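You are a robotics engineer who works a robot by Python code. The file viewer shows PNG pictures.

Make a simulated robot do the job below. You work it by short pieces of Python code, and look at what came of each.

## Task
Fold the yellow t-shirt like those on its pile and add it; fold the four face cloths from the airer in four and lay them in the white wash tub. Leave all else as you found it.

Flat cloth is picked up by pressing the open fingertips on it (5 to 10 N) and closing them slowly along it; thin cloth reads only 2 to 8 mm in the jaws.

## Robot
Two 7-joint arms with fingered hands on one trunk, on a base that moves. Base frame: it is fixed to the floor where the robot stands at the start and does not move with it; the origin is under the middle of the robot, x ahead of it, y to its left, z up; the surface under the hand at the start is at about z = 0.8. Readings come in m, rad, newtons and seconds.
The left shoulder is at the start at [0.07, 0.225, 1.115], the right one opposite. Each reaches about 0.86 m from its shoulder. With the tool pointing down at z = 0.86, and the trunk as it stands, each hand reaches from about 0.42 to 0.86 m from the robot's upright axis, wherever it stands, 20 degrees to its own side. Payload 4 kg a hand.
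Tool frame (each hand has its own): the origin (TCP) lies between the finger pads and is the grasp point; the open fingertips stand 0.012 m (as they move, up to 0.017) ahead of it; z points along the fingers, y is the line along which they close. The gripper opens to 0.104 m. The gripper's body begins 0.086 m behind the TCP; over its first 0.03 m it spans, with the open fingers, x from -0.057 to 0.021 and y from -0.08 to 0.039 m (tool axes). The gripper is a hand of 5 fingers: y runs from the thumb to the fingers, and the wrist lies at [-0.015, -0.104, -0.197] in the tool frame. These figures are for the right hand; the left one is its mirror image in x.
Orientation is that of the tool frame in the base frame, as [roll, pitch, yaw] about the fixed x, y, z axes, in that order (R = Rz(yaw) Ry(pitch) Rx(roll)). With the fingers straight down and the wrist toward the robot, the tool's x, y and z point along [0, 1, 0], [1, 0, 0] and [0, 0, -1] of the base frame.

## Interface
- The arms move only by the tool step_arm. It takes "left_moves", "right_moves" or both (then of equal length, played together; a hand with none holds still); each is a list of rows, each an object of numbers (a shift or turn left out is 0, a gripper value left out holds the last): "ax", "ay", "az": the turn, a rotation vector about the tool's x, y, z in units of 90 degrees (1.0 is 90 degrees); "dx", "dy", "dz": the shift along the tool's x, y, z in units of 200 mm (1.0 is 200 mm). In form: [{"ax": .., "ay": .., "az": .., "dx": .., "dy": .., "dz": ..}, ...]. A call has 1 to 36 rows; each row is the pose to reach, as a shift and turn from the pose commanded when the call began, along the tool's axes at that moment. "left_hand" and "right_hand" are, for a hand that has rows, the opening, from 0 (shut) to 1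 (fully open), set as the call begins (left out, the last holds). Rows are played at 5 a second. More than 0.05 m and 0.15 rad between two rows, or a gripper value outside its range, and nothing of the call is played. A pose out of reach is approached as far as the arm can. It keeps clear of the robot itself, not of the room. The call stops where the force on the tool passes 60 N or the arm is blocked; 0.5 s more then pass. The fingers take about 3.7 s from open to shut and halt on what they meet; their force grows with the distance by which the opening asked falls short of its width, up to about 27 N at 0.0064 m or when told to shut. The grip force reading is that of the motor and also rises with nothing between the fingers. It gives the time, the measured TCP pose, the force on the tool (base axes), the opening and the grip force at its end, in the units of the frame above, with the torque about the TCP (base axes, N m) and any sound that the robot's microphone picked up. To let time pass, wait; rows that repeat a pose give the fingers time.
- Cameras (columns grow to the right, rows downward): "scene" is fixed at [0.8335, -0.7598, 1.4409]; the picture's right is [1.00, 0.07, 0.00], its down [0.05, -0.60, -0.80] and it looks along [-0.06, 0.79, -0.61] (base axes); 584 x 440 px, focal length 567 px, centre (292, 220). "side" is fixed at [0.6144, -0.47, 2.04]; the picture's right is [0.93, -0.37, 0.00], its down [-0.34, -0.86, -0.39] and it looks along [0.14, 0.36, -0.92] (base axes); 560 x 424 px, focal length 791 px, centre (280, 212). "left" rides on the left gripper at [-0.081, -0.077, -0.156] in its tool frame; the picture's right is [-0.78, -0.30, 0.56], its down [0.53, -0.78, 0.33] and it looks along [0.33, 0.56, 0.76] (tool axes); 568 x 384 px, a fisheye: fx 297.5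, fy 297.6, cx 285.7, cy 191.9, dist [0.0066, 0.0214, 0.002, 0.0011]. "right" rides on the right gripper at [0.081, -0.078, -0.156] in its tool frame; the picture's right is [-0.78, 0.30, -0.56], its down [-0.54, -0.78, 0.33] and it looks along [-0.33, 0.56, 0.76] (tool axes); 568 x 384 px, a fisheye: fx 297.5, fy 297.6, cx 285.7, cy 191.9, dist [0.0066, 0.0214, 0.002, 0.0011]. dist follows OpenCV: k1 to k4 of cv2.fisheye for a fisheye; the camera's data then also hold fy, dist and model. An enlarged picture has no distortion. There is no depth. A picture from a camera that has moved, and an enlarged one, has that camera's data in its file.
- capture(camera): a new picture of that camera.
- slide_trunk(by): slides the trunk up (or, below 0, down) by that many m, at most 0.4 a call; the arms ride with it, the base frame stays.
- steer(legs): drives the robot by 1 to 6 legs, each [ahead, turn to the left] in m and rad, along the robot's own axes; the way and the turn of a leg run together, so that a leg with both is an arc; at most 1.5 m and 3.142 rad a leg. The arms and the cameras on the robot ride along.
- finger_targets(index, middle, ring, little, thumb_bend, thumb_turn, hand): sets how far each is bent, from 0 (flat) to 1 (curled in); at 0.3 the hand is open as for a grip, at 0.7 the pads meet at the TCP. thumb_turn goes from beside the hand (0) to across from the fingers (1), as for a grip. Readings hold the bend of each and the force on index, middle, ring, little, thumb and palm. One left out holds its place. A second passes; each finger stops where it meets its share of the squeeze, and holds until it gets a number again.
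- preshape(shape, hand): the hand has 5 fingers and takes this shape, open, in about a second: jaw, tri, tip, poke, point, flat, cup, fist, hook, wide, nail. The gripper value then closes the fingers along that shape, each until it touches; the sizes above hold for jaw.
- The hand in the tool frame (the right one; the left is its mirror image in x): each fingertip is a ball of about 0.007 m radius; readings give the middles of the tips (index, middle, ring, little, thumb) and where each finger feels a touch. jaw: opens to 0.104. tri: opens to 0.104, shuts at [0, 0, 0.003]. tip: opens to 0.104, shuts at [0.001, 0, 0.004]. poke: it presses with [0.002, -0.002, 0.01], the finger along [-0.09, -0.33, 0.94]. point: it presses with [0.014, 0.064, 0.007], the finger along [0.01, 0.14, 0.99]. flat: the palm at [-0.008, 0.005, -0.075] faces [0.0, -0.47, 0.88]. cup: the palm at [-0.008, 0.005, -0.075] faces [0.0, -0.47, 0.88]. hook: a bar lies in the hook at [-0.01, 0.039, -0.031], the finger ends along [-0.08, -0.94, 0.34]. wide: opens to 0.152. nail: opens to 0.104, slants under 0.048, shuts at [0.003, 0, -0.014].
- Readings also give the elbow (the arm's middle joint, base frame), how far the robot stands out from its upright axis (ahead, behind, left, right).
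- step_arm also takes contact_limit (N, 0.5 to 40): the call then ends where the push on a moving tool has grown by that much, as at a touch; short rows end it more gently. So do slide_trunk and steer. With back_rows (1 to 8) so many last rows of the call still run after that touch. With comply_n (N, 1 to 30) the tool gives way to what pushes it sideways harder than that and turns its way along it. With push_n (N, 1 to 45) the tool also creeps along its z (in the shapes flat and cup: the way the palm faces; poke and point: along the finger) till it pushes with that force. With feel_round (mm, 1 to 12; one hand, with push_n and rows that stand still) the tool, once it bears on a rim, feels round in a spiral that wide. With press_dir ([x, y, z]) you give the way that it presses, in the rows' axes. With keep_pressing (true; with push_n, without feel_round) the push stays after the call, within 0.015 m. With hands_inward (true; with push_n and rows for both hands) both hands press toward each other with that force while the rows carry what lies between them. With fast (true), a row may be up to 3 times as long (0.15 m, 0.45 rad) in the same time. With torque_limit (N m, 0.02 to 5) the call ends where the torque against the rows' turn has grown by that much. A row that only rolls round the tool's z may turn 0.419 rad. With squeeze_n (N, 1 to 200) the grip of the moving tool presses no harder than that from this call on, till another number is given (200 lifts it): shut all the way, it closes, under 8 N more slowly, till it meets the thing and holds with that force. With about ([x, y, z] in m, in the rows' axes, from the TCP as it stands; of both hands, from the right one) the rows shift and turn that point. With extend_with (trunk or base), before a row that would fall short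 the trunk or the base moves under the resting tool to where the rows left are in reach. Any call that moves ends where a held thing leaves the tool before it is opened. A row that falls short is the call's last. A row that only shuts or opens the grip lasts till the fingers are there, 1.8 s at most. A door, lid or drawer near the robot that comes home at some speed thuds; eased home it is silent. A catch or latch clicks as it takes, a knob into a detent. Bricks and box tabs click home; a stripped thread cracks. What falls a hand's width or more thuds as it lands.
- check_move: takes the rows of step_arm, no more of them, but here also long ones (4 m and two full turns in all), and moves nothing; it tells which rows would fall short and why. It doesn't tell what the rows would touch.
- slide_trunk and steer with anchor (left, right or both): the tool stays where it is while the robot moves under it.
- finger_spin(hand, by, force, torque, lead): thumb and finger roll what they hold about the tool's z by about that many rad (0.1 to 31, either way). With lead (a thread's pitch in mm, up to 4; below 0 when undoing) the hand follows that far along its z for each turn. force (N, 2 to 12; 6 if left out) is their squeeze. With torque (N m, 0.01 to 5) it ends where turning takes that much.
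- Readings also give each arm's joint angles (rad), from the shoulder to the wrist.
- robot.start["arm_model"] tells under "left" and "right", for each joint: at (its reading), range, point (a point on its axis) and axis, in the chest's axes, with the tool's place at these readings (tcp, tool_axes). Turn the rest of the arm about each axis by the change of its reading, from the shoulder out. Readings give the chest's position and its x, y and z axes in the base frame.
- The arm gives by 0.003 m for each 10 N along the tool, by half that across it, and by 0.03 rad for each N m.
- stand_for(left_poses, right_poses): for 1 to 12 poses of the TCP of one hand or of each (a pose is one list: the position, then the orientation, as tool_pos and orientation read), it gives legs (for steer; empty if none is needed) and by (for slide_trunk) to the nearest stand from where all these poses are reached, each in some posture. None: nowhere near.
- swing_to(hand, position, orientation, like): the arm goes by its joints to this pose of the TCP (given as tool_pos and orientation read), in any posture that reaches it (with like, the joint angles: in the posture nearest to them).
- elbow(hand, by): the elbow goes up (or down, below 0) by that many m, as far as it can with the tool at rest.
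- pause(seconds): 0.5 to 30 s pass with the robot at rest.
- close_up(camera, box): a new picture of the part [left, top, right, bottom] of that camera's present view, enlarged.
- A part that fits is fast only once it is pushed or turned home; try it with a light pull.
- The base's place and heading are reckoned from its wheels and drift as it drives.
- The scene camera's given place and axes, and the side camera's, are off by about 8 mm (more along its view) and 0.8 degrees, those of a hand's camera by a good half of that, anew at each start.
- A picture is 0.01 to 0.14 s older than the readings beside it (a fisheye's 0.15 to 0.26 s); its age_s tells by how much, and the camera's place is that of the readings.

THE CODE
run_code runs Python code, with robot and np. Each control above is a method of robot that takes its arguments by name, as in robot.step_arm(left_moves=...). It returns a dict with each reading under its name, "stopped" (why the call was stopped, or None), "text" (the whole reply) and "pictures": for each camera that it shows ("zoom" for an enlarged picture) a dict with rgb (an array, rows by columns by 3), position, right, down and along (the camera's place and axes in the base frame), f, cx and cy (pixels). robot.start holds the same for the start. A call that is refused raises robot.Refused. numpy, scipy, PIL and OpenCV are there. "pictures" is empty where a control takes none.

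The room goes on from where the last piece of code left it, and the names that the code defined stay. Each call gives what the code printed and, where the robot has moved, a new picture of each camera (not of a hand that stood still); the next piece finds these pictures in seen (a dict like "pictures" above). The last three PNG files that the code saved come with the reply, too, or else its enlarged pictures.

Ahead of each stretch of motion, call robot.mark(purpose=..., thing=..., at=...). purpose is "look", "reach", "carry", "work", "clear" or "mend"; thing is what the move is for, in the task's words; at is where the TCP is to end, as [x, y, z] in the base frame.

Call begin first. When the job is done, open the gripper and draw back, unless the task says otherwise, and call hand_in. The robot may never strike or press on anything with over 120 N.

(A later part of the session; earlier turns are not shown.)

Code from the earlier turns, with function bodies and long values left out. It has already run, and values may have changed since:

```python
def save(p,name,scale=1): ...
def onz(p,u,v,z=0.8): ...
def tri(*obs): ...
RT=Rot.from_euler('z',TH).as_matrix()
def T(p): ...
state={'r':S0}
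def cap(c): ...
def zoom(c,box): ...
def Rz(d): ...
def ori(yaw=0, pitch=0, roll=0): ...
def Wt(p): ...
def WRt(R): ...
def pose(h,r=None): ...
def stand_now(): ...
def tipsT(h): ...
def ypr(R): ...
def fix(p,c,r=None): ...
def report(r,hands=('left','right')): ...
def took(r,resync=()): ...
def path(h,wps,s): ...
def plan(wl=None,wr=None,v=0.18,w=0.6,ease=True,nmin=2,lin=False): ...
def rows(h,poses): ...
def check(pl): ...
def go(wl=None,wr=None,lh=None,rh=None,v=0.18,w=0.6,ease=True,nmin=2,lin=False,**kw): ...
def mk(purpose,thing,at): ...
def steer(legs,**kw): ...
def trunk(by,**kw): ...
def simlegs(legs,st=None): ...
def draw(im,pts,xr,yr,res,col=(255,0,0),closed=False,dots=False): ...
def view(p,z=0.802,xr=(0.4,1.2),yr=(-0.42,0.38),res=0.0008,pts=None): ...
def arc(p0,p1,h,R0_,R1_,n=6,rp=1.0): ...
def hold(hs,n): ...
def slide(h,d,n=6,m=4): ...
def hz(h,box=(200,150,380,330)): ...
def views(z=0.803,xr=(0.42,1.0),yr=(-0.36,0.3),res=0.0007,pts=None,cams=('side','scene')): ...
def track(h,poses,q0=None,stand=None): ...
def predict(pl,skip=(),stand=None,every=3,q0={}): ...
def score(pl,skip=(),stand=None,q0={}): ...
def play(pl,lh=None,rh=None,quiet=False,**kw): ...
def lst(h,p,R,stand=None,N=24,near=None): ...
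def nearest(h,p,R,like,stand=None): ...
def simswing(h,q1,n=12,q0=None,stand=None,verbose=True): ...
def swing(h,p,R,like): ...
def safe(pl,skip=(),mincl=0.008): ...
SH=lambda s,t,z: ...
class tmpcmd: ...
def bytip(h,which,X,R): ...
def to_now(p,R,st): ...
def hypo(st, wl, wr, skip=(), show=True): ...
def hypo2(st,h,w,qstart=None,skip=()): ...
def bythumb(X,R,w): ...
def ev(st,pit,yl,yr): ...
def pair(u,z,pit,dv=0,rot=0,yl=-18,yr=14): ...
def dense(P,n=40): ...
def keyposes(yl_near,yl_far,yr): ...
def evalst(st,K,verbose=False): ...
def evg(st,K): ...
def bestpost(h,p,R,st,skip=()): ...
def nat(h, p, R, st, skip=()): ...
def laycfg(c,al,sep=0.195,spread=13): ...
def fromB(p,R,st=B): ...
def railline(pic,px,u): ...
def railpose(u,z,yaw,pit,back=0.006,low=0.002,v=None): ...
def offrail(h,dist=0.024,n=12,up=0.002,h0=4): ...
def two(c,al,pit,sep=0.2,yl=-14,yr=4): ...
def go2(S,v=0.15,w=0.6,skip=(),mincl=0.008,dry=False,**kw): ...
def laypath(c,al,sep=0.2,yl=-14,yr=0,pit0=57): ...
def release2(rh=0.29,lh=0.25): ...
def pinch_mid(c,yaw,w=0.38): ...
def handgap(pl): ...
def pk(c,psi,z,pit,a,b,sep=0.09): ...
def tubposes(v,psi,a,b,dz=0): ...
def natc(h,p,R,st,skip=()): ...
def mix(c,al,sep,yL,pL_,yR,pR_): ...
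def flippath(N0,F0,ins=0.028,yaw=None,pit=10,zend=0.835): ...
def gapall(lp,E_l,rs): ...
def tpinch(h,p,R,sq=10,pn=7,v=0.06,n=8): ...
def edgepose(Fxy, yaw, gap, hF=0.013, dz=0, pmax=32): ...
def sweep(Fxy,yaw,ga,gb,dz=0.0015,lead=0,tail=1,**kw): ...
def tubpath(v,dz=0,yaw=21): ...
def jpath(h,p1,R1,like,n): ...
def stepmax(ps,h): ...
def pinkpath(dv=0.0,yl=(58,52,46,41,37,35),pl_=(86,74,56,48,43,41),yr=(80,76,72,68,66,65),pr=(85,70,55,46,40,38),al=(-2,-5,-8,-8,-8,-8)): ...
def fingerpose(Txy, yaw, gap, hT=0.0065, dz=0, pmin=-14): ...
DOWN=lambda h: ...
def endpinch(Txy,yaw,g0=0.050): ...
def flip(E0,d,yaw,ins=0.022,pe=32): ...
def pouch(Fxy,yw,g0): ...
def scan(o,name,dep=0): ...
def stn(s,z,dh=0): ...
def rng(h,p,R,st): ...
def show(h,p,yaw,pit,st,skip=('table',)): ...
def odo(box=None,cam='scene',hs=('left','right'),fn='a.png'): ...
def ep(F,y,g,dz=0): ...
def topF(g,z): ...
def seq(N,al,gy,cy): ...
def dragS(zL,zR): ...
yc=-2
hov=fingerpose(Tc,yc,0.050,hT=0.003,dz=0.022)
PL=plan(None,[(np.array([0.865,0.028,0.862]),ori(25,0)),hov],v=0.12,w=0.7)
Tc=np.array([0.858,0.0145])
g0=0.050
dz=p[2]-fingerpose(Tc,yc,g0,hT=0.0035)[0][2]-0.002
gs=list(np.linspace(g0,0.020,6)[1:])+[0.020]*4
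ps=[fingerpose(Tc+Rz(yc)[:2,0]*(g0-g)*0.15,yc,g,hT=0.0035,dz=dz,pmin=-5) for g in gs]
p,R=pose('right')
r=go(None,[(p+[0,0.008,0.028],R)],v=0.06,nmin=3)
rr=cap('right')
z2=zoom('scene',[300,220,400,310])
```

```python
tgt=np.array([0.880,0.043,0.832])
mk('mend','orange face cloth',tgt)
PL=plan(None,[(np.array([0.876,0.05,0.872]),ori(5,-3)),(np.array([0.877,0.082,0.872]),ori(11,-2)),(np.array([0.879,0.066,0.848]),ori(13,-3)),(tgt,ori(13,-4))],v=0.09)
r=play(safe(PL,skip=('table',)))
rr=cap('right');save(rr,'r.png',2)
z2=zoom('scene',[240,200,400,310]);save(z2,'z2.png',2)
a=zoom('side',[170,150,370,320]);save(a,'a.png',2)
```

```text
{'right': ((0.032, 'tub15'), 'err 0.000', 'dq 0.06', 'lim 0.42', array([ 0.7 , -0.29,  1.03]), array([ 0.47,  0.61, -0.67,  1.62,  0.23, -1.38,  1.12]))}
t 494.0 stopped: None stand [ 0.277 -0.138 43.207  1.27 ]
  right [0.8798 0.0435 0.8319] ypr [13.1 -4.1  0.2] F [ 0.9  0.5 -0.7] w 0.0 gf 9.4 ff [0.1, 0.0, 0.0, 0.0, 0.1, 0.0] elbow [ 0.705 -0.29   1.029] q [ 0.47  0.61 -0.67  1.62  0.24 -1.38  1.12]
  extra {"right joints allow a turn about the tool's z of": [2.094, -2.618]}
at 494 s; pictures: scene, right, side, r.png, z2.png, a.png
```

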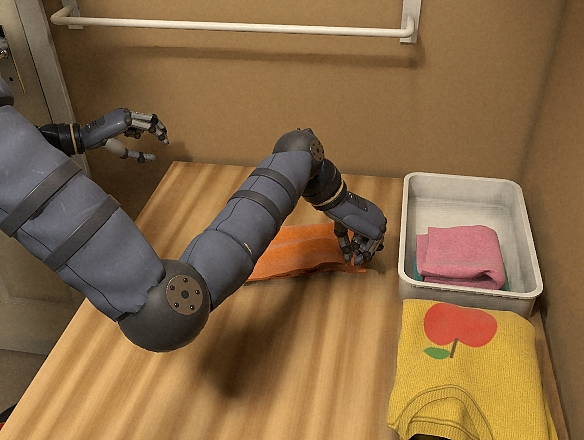

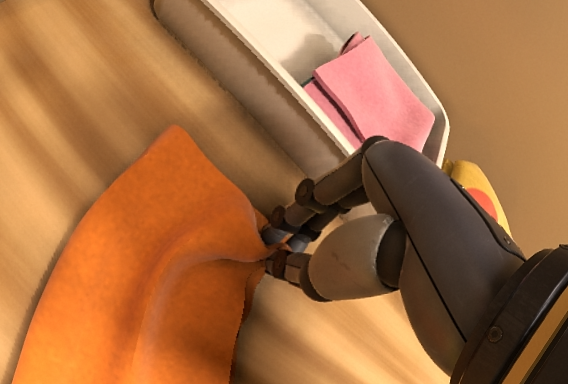

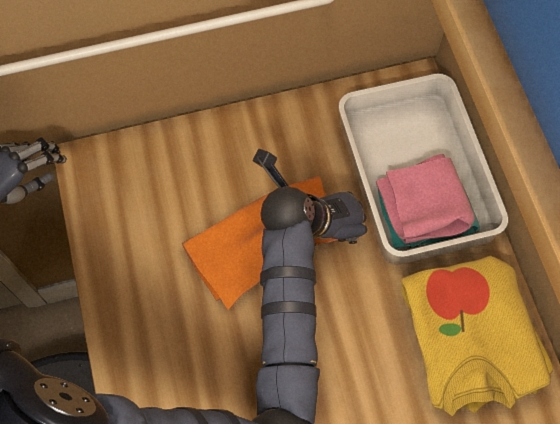

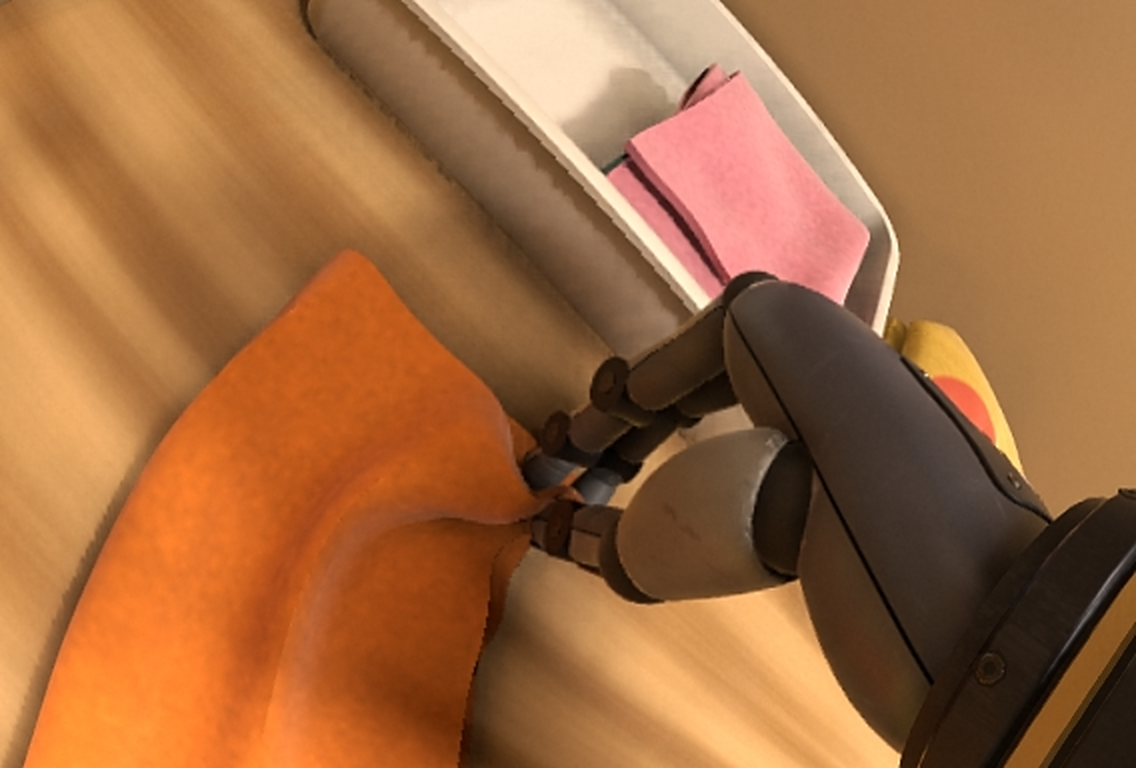

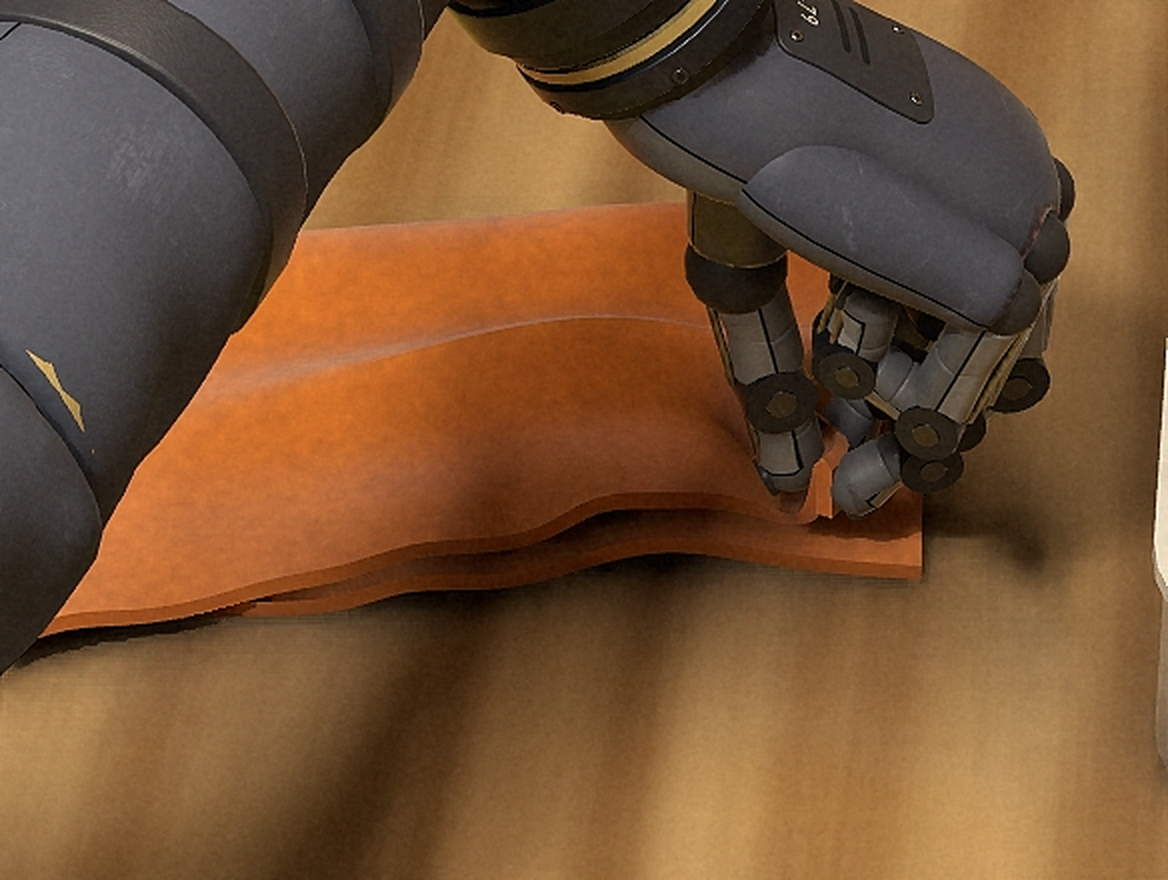

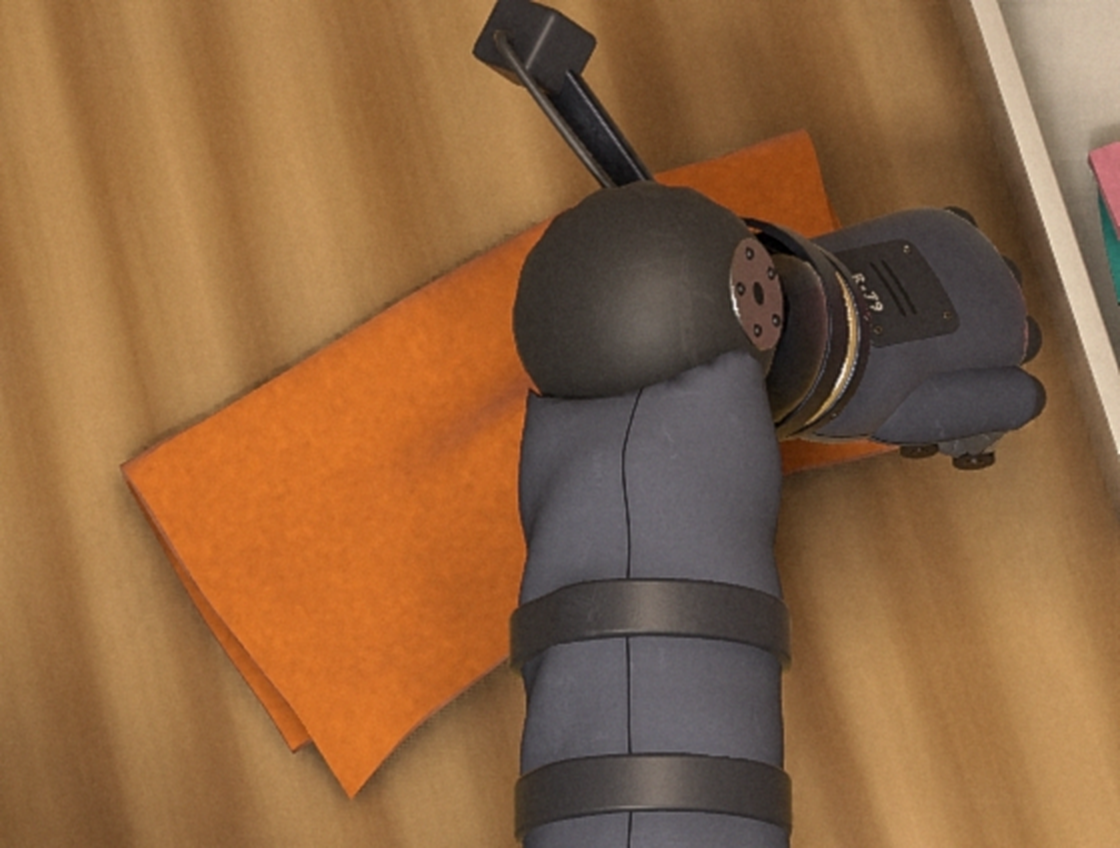

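```python
print('TL',onz(a,352/2,797/2,0.804).round(4),'BL',onz(a,293/2,752/2,0.8035).round(4),'fold near',onz(a,121/2,467/2,0.807).round(4),'fold far',onz(a,804/2,130/2,0.81).round(4))
print('BR',onz(z2,921/2,580/2,0.7994).round(4))
for px in [(250,615),(400,590),(520,582),(680,553),(800,570)]: print(onz(z2,px[0]/2,px[1]/2,0.7994).round(4))
for px in [(400,745),(505,658)]: print('top edge',onz(a,px[0]/2,px[1]/2,0.806).round(4))
```

```text
TL [ 0.6832 -0.0343  0.804 ] BL [ 0.6683 -0.0146  0.8035] fold near [0.6359 0.0949 0.807 ] fold far [0.8893 0.1539 0.81  ]
BR [0.8969 0.0384 0.7994]
[0.7477 0.0036 0.7994]
[0.78   0.017  0.7994]
[0.8066 0.0238 0.7994]
[0.8416 0.0391 0.7994]
[0.8694 0.0375 0.7994]
top edge [ 0.7022 -0.0221  0.806 ]
top edge [ 0.7424 -0.0024  0.806 ]
at 494 s; pictures: none, as the robot has not moved
```

```python
p,R=pose('right');yv=R[:,1]
mk('mend','orange face cloth',[0.885,0.047,0.822])
r=go(None,[(p+[0.001,0.003,-0.011],R)],v=0.05,nmin=2,quiet=True)
p,R=pose('right')
PL=plan(None,[(p+yv*0.007+[0,0,0.002],R),(p+yv*0.012+[0,0,0.010],R),(np.array([0.888,0.075,0.858]),ori(14,-4))],v=0.04)
print(len(PL['right']))
r=play(safe(PL,skip=('table',)),rh=(0.050-0.0155)/0.104)
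rr=cap('right');save(rr,'r.png',2)
z2=zoom('scene',[240,200,400,310]);save(z2,'z2.png',2)
a=zoom('side',[170,150,370,320]);save(a,'a.png',2)
```

```text
8
{'right': ((0.02, 'tub15'), 'err 0.000', 'dq 0.02', 'lim 0.58', array([ 0.71, -0.26,  1.03]), array([ 0.56,  0.55, -0.68,  1.56,  0.25, -1.43,  1.08]))}
t 496.7 stopped: None stand [ 0.277 -0.138 43.204  1.27 ]
  right [0.8881 0.0759 0.8578] ypr [14.  -4.1  0.2] F [-1.3  1.  -2.5] w 0.0355 gf 0.0 ff [0.0, 0.1, 0.1, 0.0, 0.0, 0.1] elbow [ 0.713 -0.257  1.034] q [ 0.56  0.55 -0.67  1.56  0.25 -1.43  1.07]
  extra {"right joints allow a turn about the tool's z of": [1.92, -2.443]}
at 497 s; pictures: scene, right, side, r.png, z2.png, a.png
```

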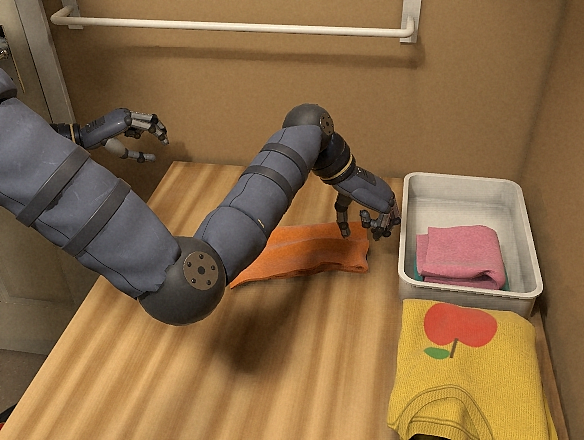

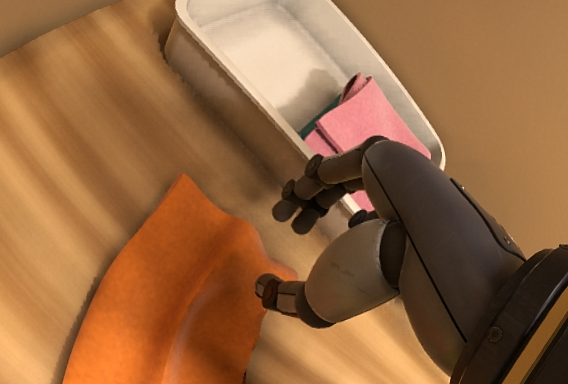

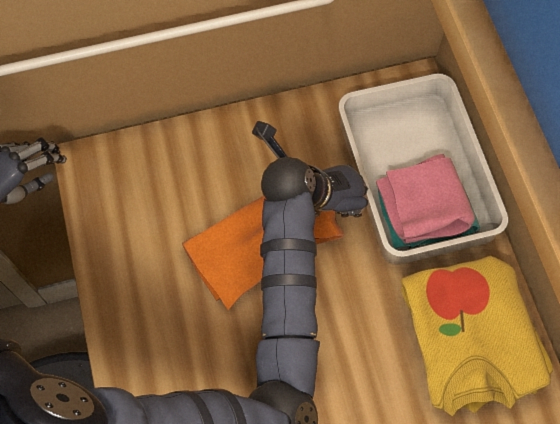

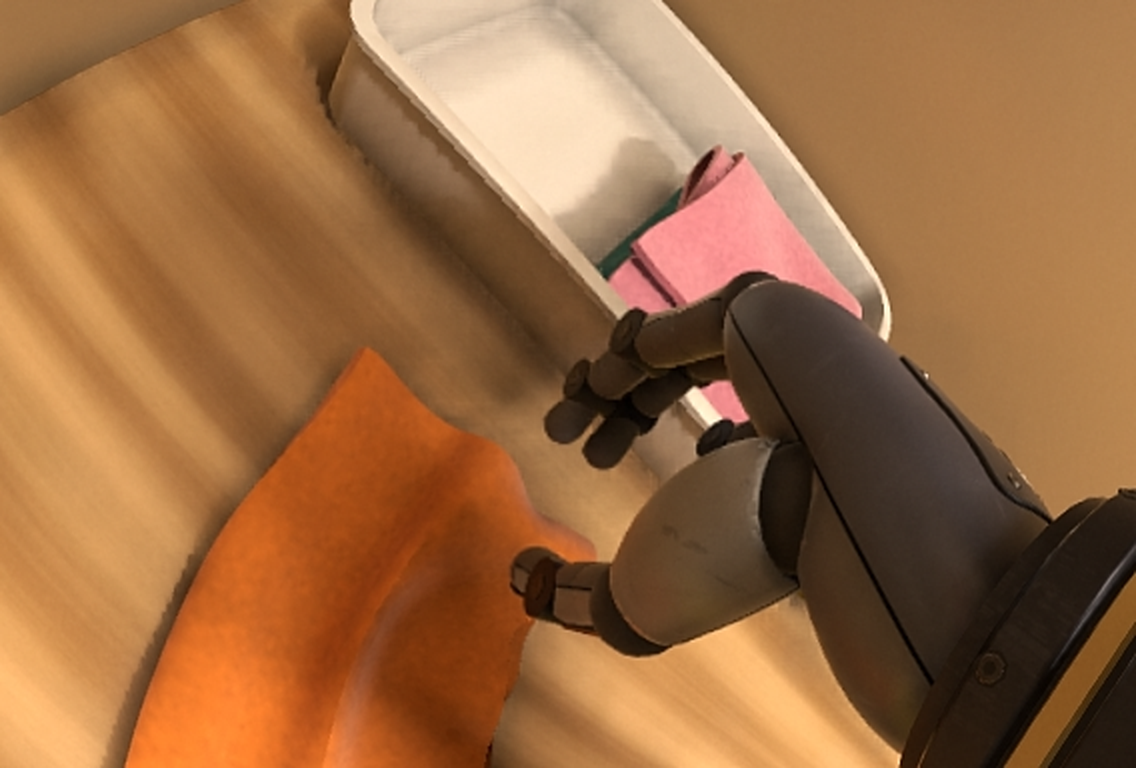

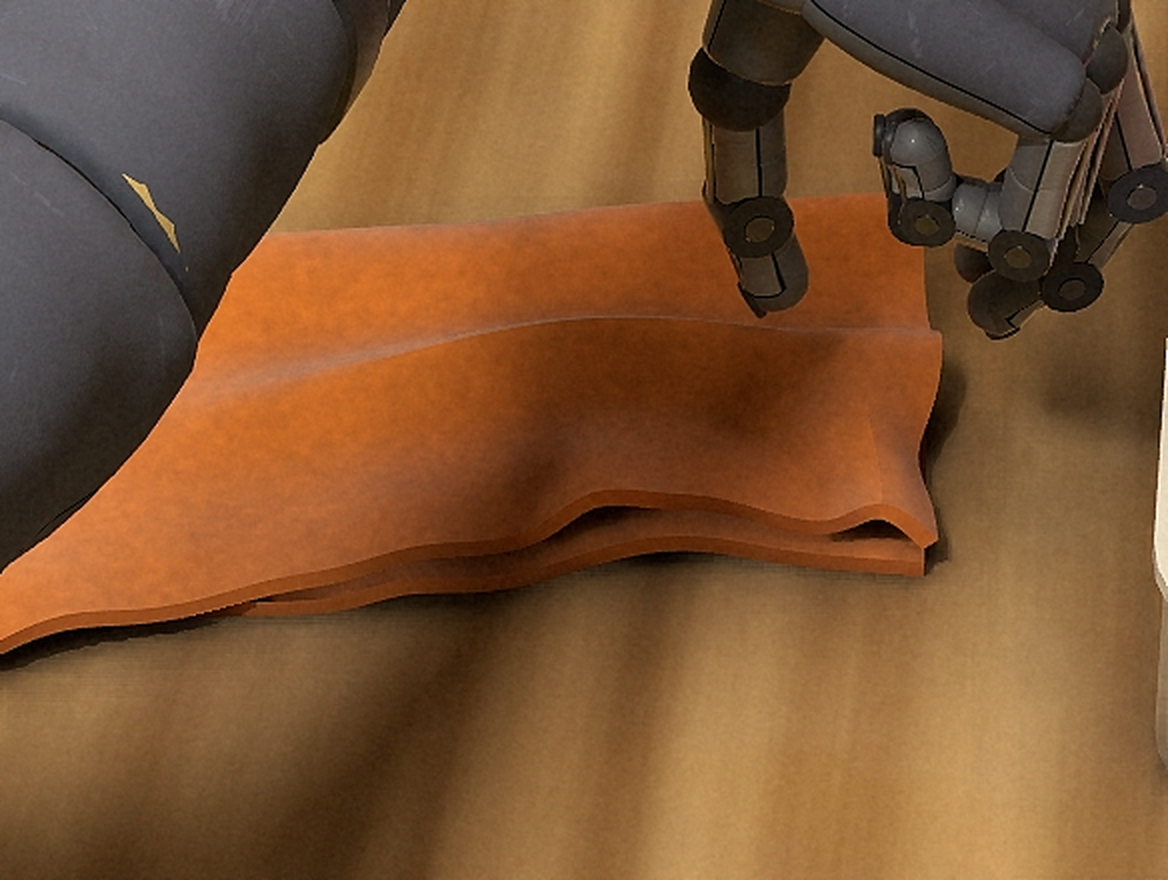

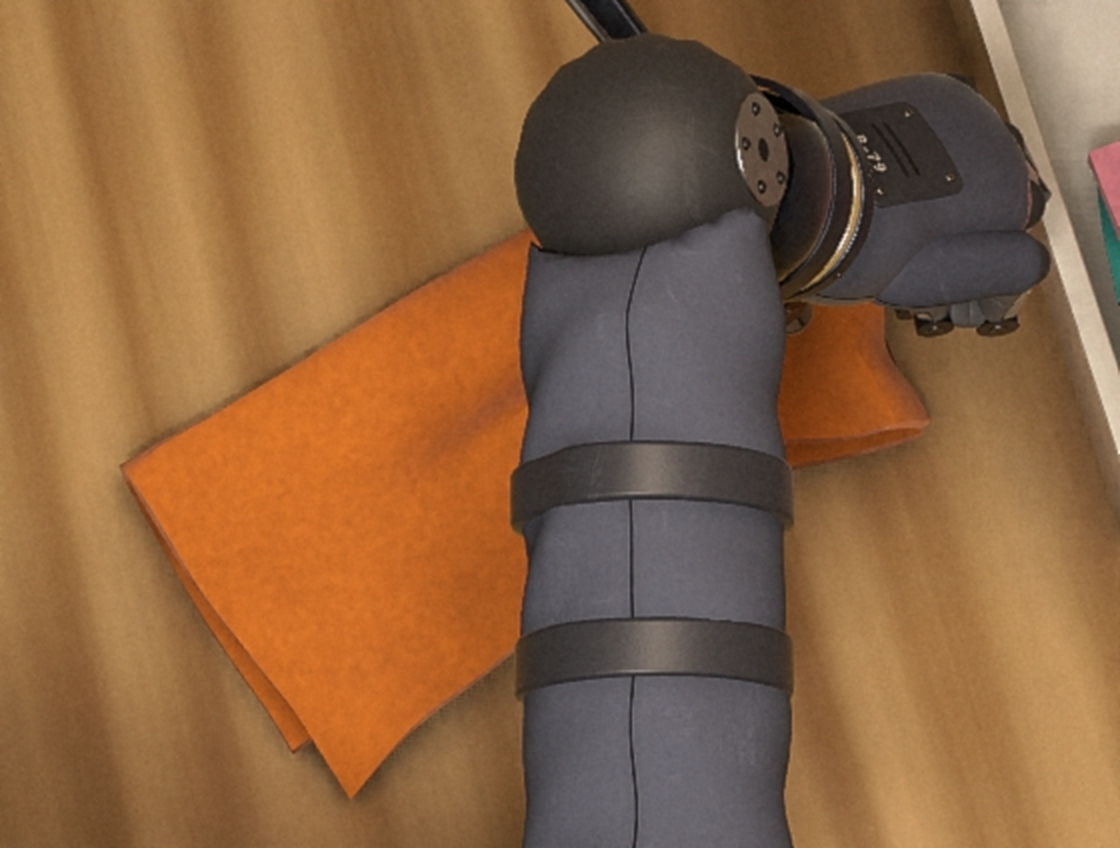

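```python
Rk=ori(12,0.5)
W=[(np.array([0.864,0.052,0.846]),Rk),(np.array([0.858,0.050,0.8235]),Rk),(np.array([0.855,0.066,0.821]),Rk),(np.array([0.846,0.120,0.8215]),Rk),(np.array([0.841,0.150,0.8235]),Rk),(np.array([0.842,0.156,0.84]),Rk),(np.array([0.865,0.125,0.856]),ori(14,-3))]
mk('mend','orange face cloth',W[-3][0])
PL=plan(None,W,v=0.07)
print(len(PL['right']))
r=play(safe(PL,skip=('table',)))
rr=cap('right');save(rr,'r.png',2)
z2=zoom('scene',[220,190,400,310]);save(z2,'z2.png',2)
a=zoom('side',[170,150,370,320]);save(a,'a.png',2)
```

```text
Traceback (most recent call last):
  File "code266", line 3, in <module>
    mk('mend','orange face cloth',W[-3][0])
    ~~^^^^^^^^^^^^^^^^^^^^^^^^^^^^^^^^^^^^^
  File "code13", line 94, in mk
    def mk(purpose,thing,at): robot.mark(purpose=purpose,thing=thing,at=[float(round(x,3)) for x in Wt(at)])
                                                                                                    ~~^^^^
  File "code13", line 6, in Wt
    def Wt(p): return W(ODO['R'].T@(np.asarray(p,float)-ODO['t']))
                      ~^^^^^^^^^^^^^^^^^^^^^^^^^^^^^^^^^^^^^^^^^^^
TypeError: 'list' object is not callable
at 497 s; pictures: none, as the robot has not moved
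```

```python
WP=W
import linecache,re
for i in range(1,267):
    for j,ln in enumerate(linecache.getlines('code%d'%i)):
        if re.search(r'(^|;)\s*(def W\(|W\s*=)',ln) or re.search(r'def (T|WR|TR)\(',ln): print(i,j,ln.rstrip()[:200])
print(RT)
```

```text
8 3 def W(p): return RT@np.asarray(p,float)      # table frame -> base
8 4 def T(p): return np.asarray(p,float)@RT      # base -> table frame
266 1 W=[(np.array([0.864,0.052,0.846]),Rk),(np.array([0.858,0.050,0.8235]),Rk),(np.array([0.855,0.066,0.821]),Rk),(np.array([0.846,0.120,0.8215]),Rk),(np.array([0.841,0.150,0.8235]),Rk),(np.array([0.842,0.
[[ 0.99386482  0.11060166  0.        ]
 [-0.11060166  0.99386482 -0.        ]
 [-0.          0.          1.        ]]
at 497 s; pictures: none, as the robot has not moved
```

```python
def W(p): return RT@np.asarray(p,float)
print(Wt(pose('right')[0]),state['r']['right_tool_pos'])
mk('mend','orange face cloth',WP[-3][0])
PL=plan(None,WP,v=0.07)
print(len(PL['right']))
r=play(safe(PL,skip=('table',)))
rr=cap('right');save(rr,'r.png',2)
z2=zoom('scene',[220,190,400,310]);save(z2,'z2.png',2)
a=zoom('side',[170,150,370,320]);save(a,'a.png',2)
```

```text
[ 0.891  -0.0228  0.8578] [0.891, -0.0228, 0.8578]
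19
{'right': ((0.05, 'tub15'), 'err 0.000', 'dq 0.05', 'lim 0.54', array([ 0.7 , -0.21,  1.03]), array([ 0.61,  0.41, -0.72,  1.48,  0.15, -1.46,  1.11]))}
t 500.7 stopped: None stand [ 0.277 -0.138 43.204  1.269]
  right [0.8645 0.1252 0.8557] ypr [13.9 -3.1  0.2] F [-0.6  1.8 -0.6] w 0.0355 gf 0.1 ff [0.0, 0.1, 0.0, 0.0, 0.1, 0.0] elbow [ 0.703 -0.213  1.027] q [ 0.62  0.42 -0.72  1.48  0.16 -1.46  1.12]
  extra {"right joints allow a turn about the tool's z of": [1.571, -2.269]}
at 501 s; pictures: scene, right, side, r.png, z2.png, a.png
```

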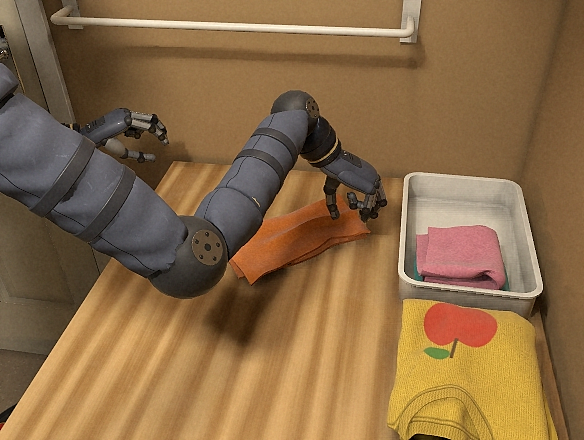

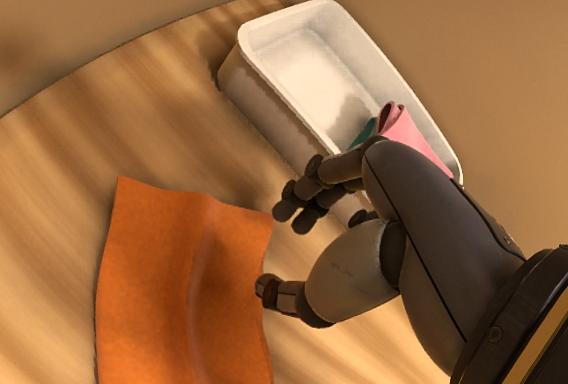

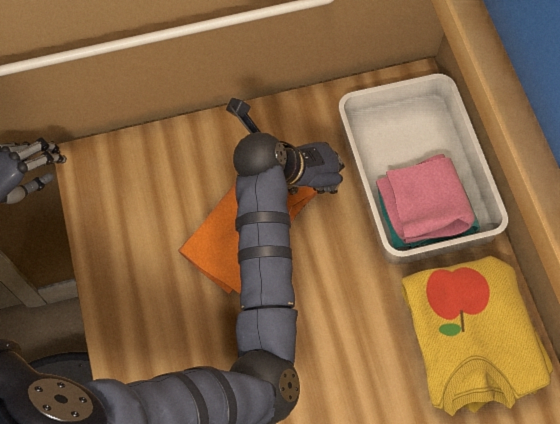

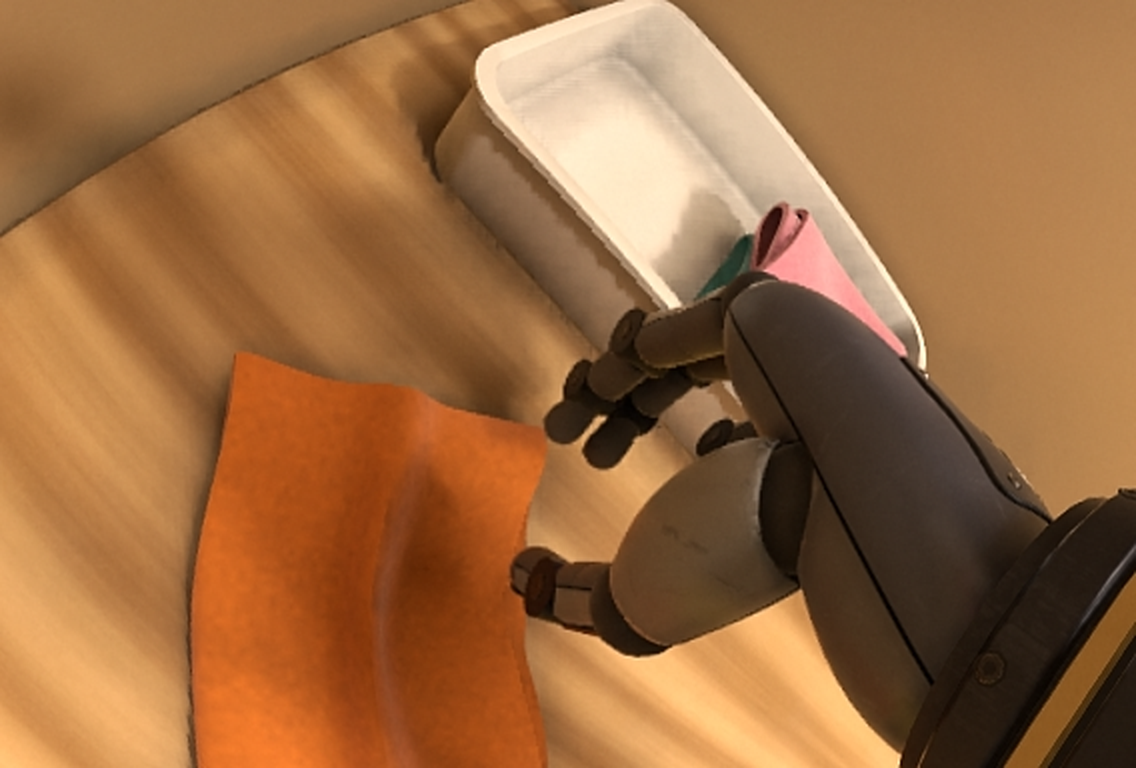

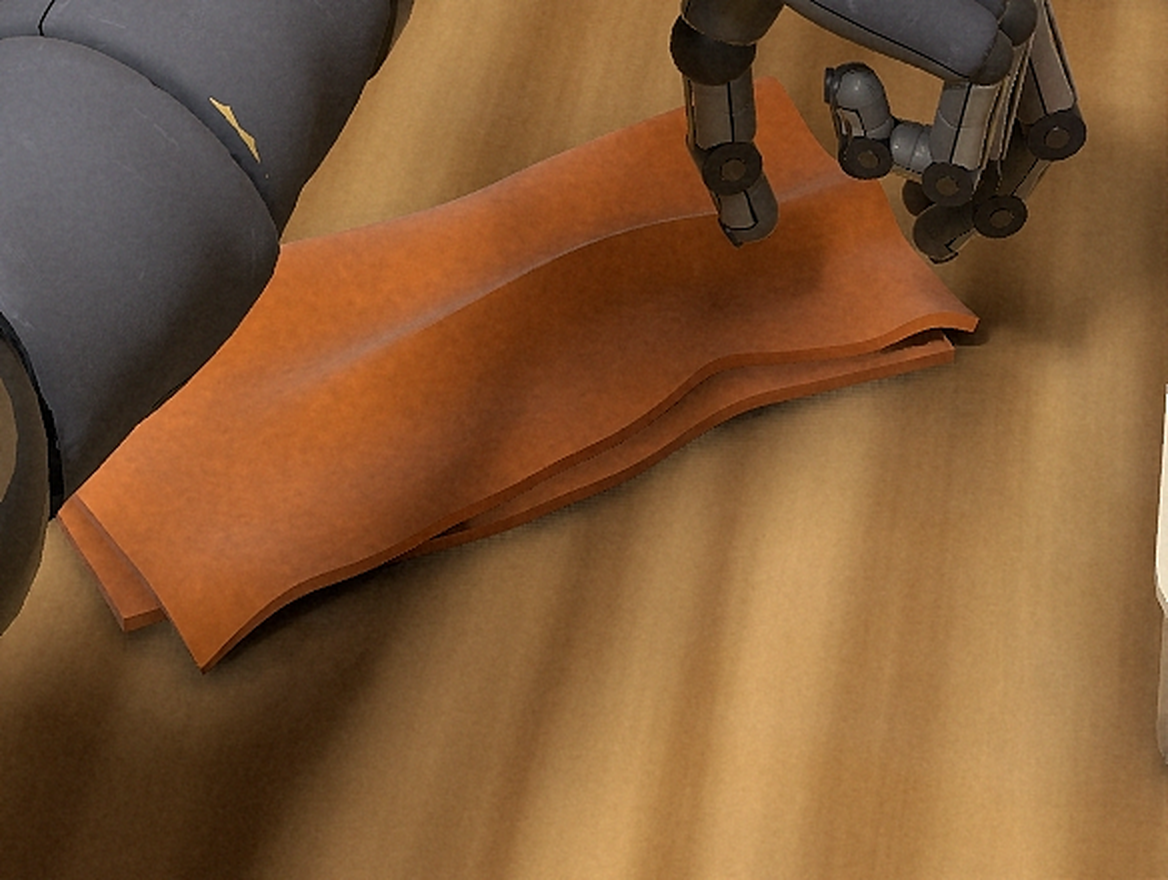

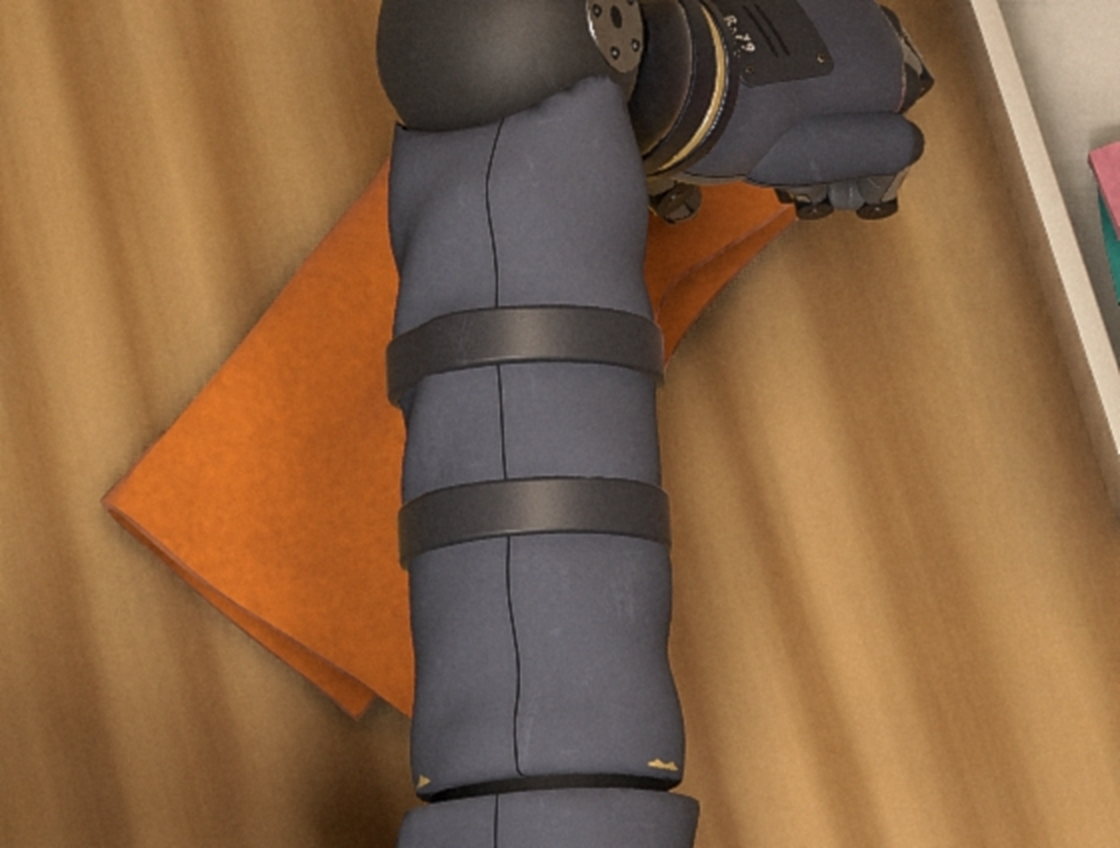

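```python
BL=onz(z2,124/2,632/2,0.7994);TL=onz(z2,202/2,673/2,0.7994);BR=onz(z2,953/2,361/2,0.7994);TR_=onz(z2,977/2,330/2,0.806)
FN=onz(a,102/2,500/2,0.807);FF=onz(rr,236/2,353/2,0.81);FF2=onz(z2,765/2,78/2,0.812)
print('BL',BL.round(4),onz(a,358/2,719/2,0.803).round(4),'TL',TL.round(4),'BR',BR.round(4),'TR',TR_.round(4),onz(rr,548/2,430/2,0.81).round(4),'FN',FN.round(4),'FF',FF.round(4),FF2.round(4))
for px in [(300,372),(340,384),(415,389),(470,410)]: print(onz(rr,px[0]/2,px[1]/2,0.812).round(4),onz(rr,px[0]/2,px[1]/2,0.825).round(4))
print('ridge end',tri([(rr,415/2,389/2),(z2,880/2,180/2)]) if False else '')
d=FF-FN;print(np.degrees(np.arctan2(d[1],d[0])),np.linalg.norm(d));d=BR-BL;print(np.degrees(np.arctan2(d[1],d[0])),np.linalg.norm(d))
```

```text
BL [ 0.6904 -0.0067  0.7994] [ 0.6913 -0.0091  0.803 ] TL [ 0.7135 -0.0183  0.7994] BR [0.8916 0.1346 0.7994] TR [0.8974 0.141  0.806 ] [0.9031 0.1333 0.81  ] FN [0.6273 0.0851 0.807 ] FF [0.8343 0.236  0.81  ] [0.8269 0.2456 0.812 ]
[0.846  0.2157 0.812 ] [0.8418 0.2139 0.825 ]
[0.8537 0.203  0.812 ] [0.8489 0.2021 0.825 ]
[0.8732 0.1829 0.812 ] [0.8671 0.1833 0.825 ]
[0.8833 0.1626 0.812 ] [0.8766 0.1643 0.825 ]
ridge end 
36.095971794560214 0.25618693451495417
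35.06939190293898 0.24584182680595526
at 501 s; pictures: none, as the robot has not moved
```

```python
al=35.5;a_=Rz(al)[:,0];n_=Rz(al)[:,1]
Nc=np.array([0.659,0.0385,0]);Fc=np.array([0.8635,0.188,0])
Txy=(Fc-a_*0.038)[:2]
hov=fingerpose(Txy,al,0.050,dz=0.026)
mk('reach','orange face cloth',hov[0])
PL=plan(None,[(np.array([0.857,0.165,0.855]),ori(28,-4)),hov],v=0.12,w=0.7)
predict(PL,skip=('table',))
r=play(safe(PL,skip=('table',)))
rr=cap('right');save(rr,'r.png',2)
z2=zoom('scene',[290,170,400,260]);save(z2,'z2.png',2)
print(tipsT('right').round(4))
```

```text
right 2 [0.855 0.175 0.849] elbow [ 0.71 -0.18  1.04] q [ 0.71  0.37 -0.79  1.34  0.31 -1.27  0.83] err 0.0 0.0 (0.059, 'tub15')
right 3 [0.853 0.181 0.841] elbow [ 0.71 -0.18  1.04] q [ 0.72  0.35 -0.8   1.29  0.34 -1.23  0.77] err 0.0 0.0 (0.054, 'tub15')
{'right': ((0.054, 'tub15'), 'err 0.000', 'dq 0.13', 'lim 0.58', array([ 0.71, -0.18,  1.04]), array([ 0.72,  0.35, -0.8 ,  1.29,  0.34, -1.23,  0.77]))}
t 501.9 stopped: None stand [ 0.277 -0.138 43.204  1.269]
  right [0.8531 0.1806 0.8404] ypr [35.5 -5.9  0.1] F [-0.5  1.1  0.4] w 0.0355 gf 0.1 ff [0.0, 0.0, 0.1, 0.0, 0.0, 0.1] elbow [ 0.708 -0.179  1.04 ] q [ 0.71  0.35 -0.78  1.29  0.34 -1.24  0.76]
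  extra {"right joints allow a turn about the tool's z of": [1.396, -1.571]}
[[0.8667 0.2008 0.8338]
 [0.8778 0.1866 0.834 ]
 [0.8672 0.1599 0.8959]
 [0.8728 0.1495 0.9034]
 [0.8316 0.1658 0.8394]]
at 502 s; pictures: scene, right, side, r.png, z2.png
```

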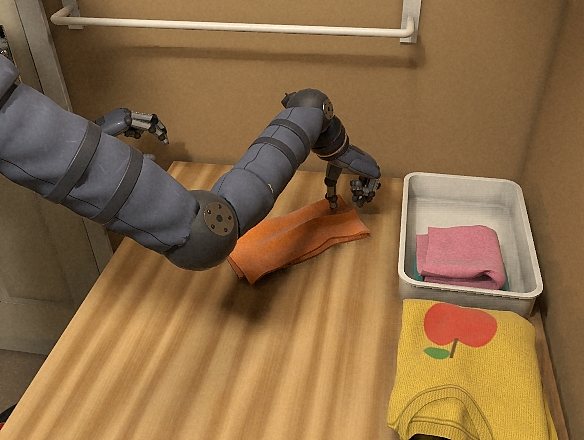

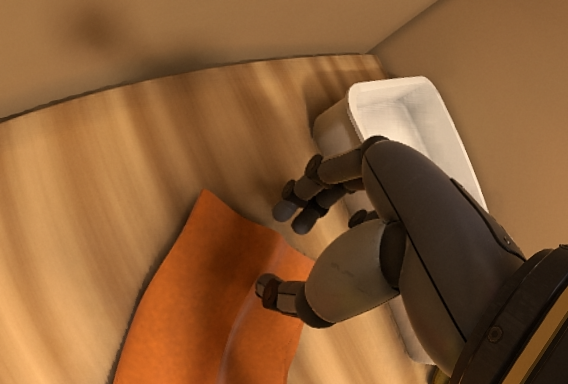

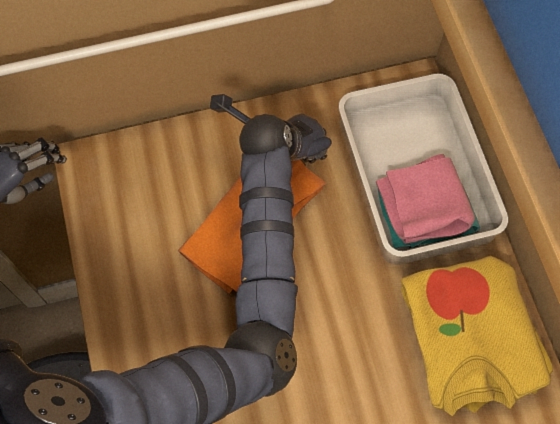

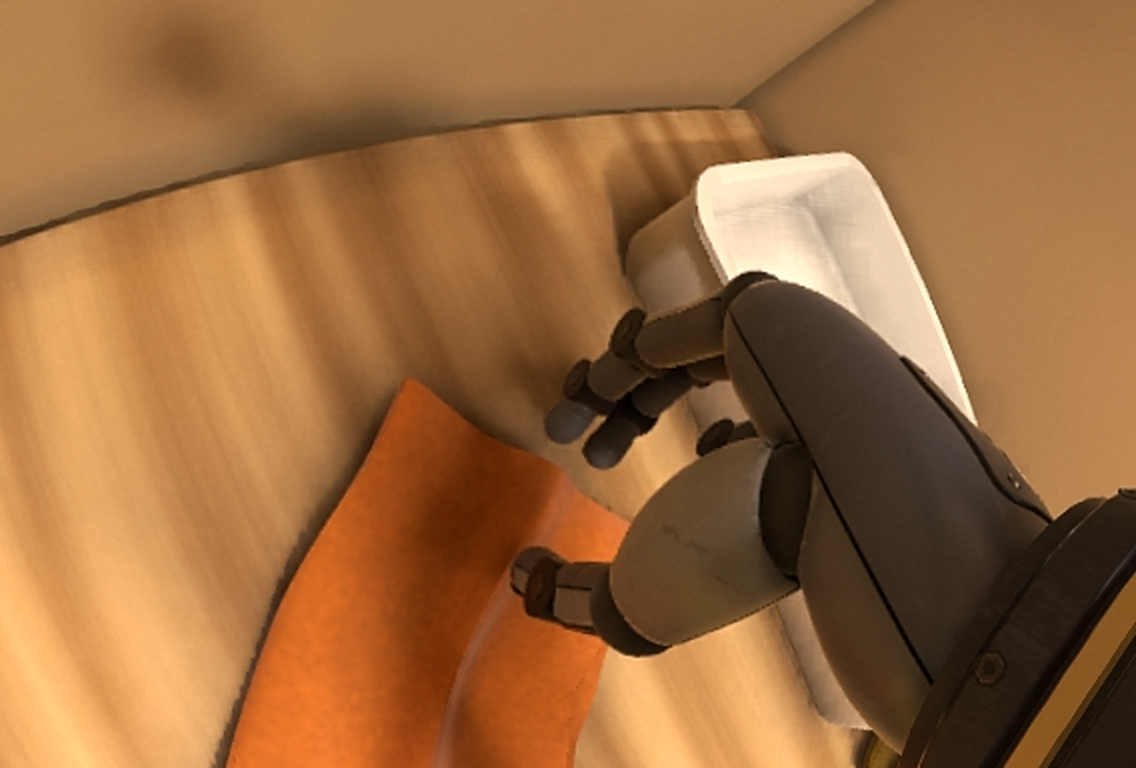

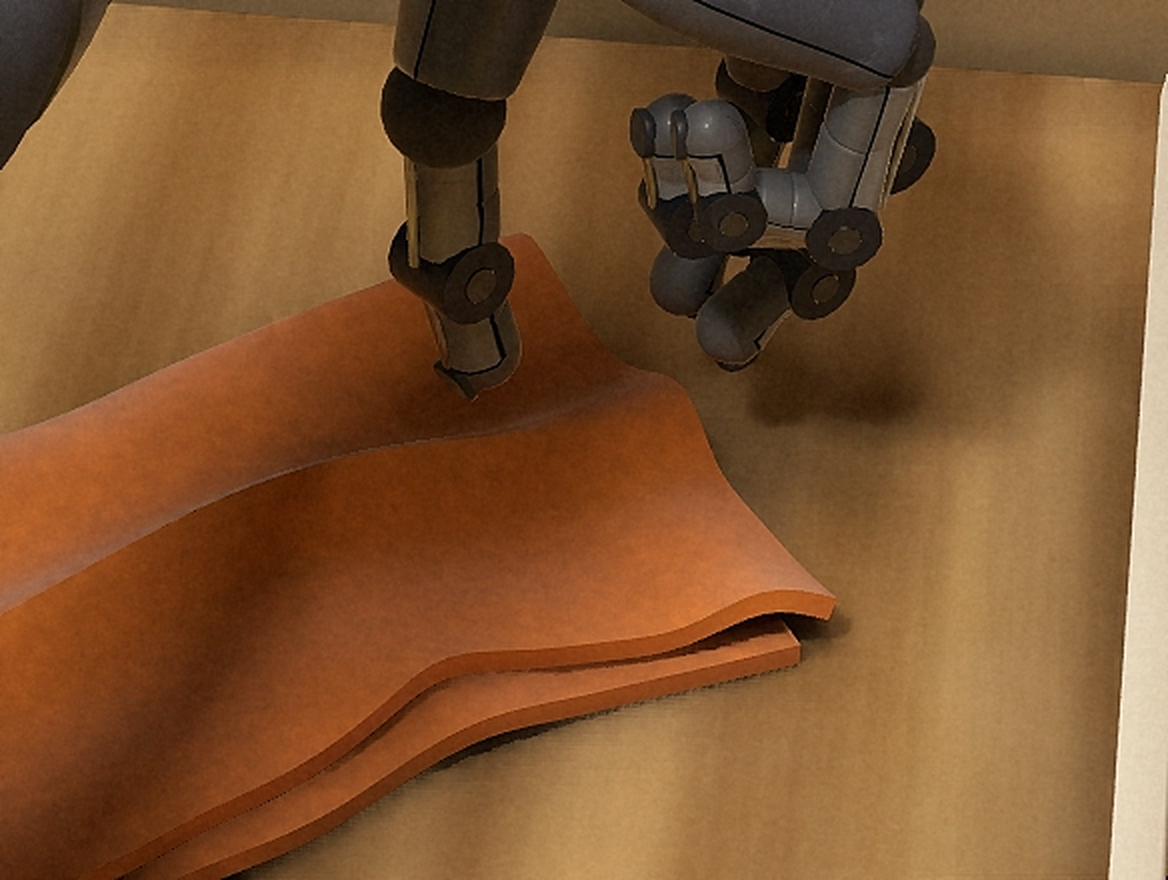

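```python
Txy=(Fc-a_*0.035)[:2]
mk('reach','orange face cloth',fingerpose(Txy,al,0.02)[0])
r=endpinch(Txy,al)
p,R=pose('right');ppinch=p.copy()
mk('work','orange face cloth',Nc+a_*0.03+[0,0,0.84])
r=go(None,[(p-a_*0.012+[0,0,0.04],ori(al,-4))],v=0.08,nmin=3)
rr=cap('right');save(rr,'r.png',2)
z2=zoom('scene',[270,160,400,270]);save(z2,'z2.png',2)
```

```text
pressed [0.8545 0.1826 0.8137] -0.0032 [1.6, 0.6, 6.0] [3.0, 0.0, 0.0, 0.0, 0.0, 0.0]
Traceback (most recent call last):
  File "code271", line 3, in <module>
    r=endpinch(Txy,al)
  File "code207", line 8, in endpinch
    ps=[fingerpose(np.array(Txy)+Rz(yaw)[:,0]*(g0-g)*0.15,yaw,g,dz=dz,pmin=-9) for g in gs]
                   ~~~~~~~~~~~~~^~~~~~~~~~~~~~~~~~~~~~~~~
ValueError: operands could not be broadcast together with shapes (2,) (3,)
at 504 s; pictures: scene, right, side
```

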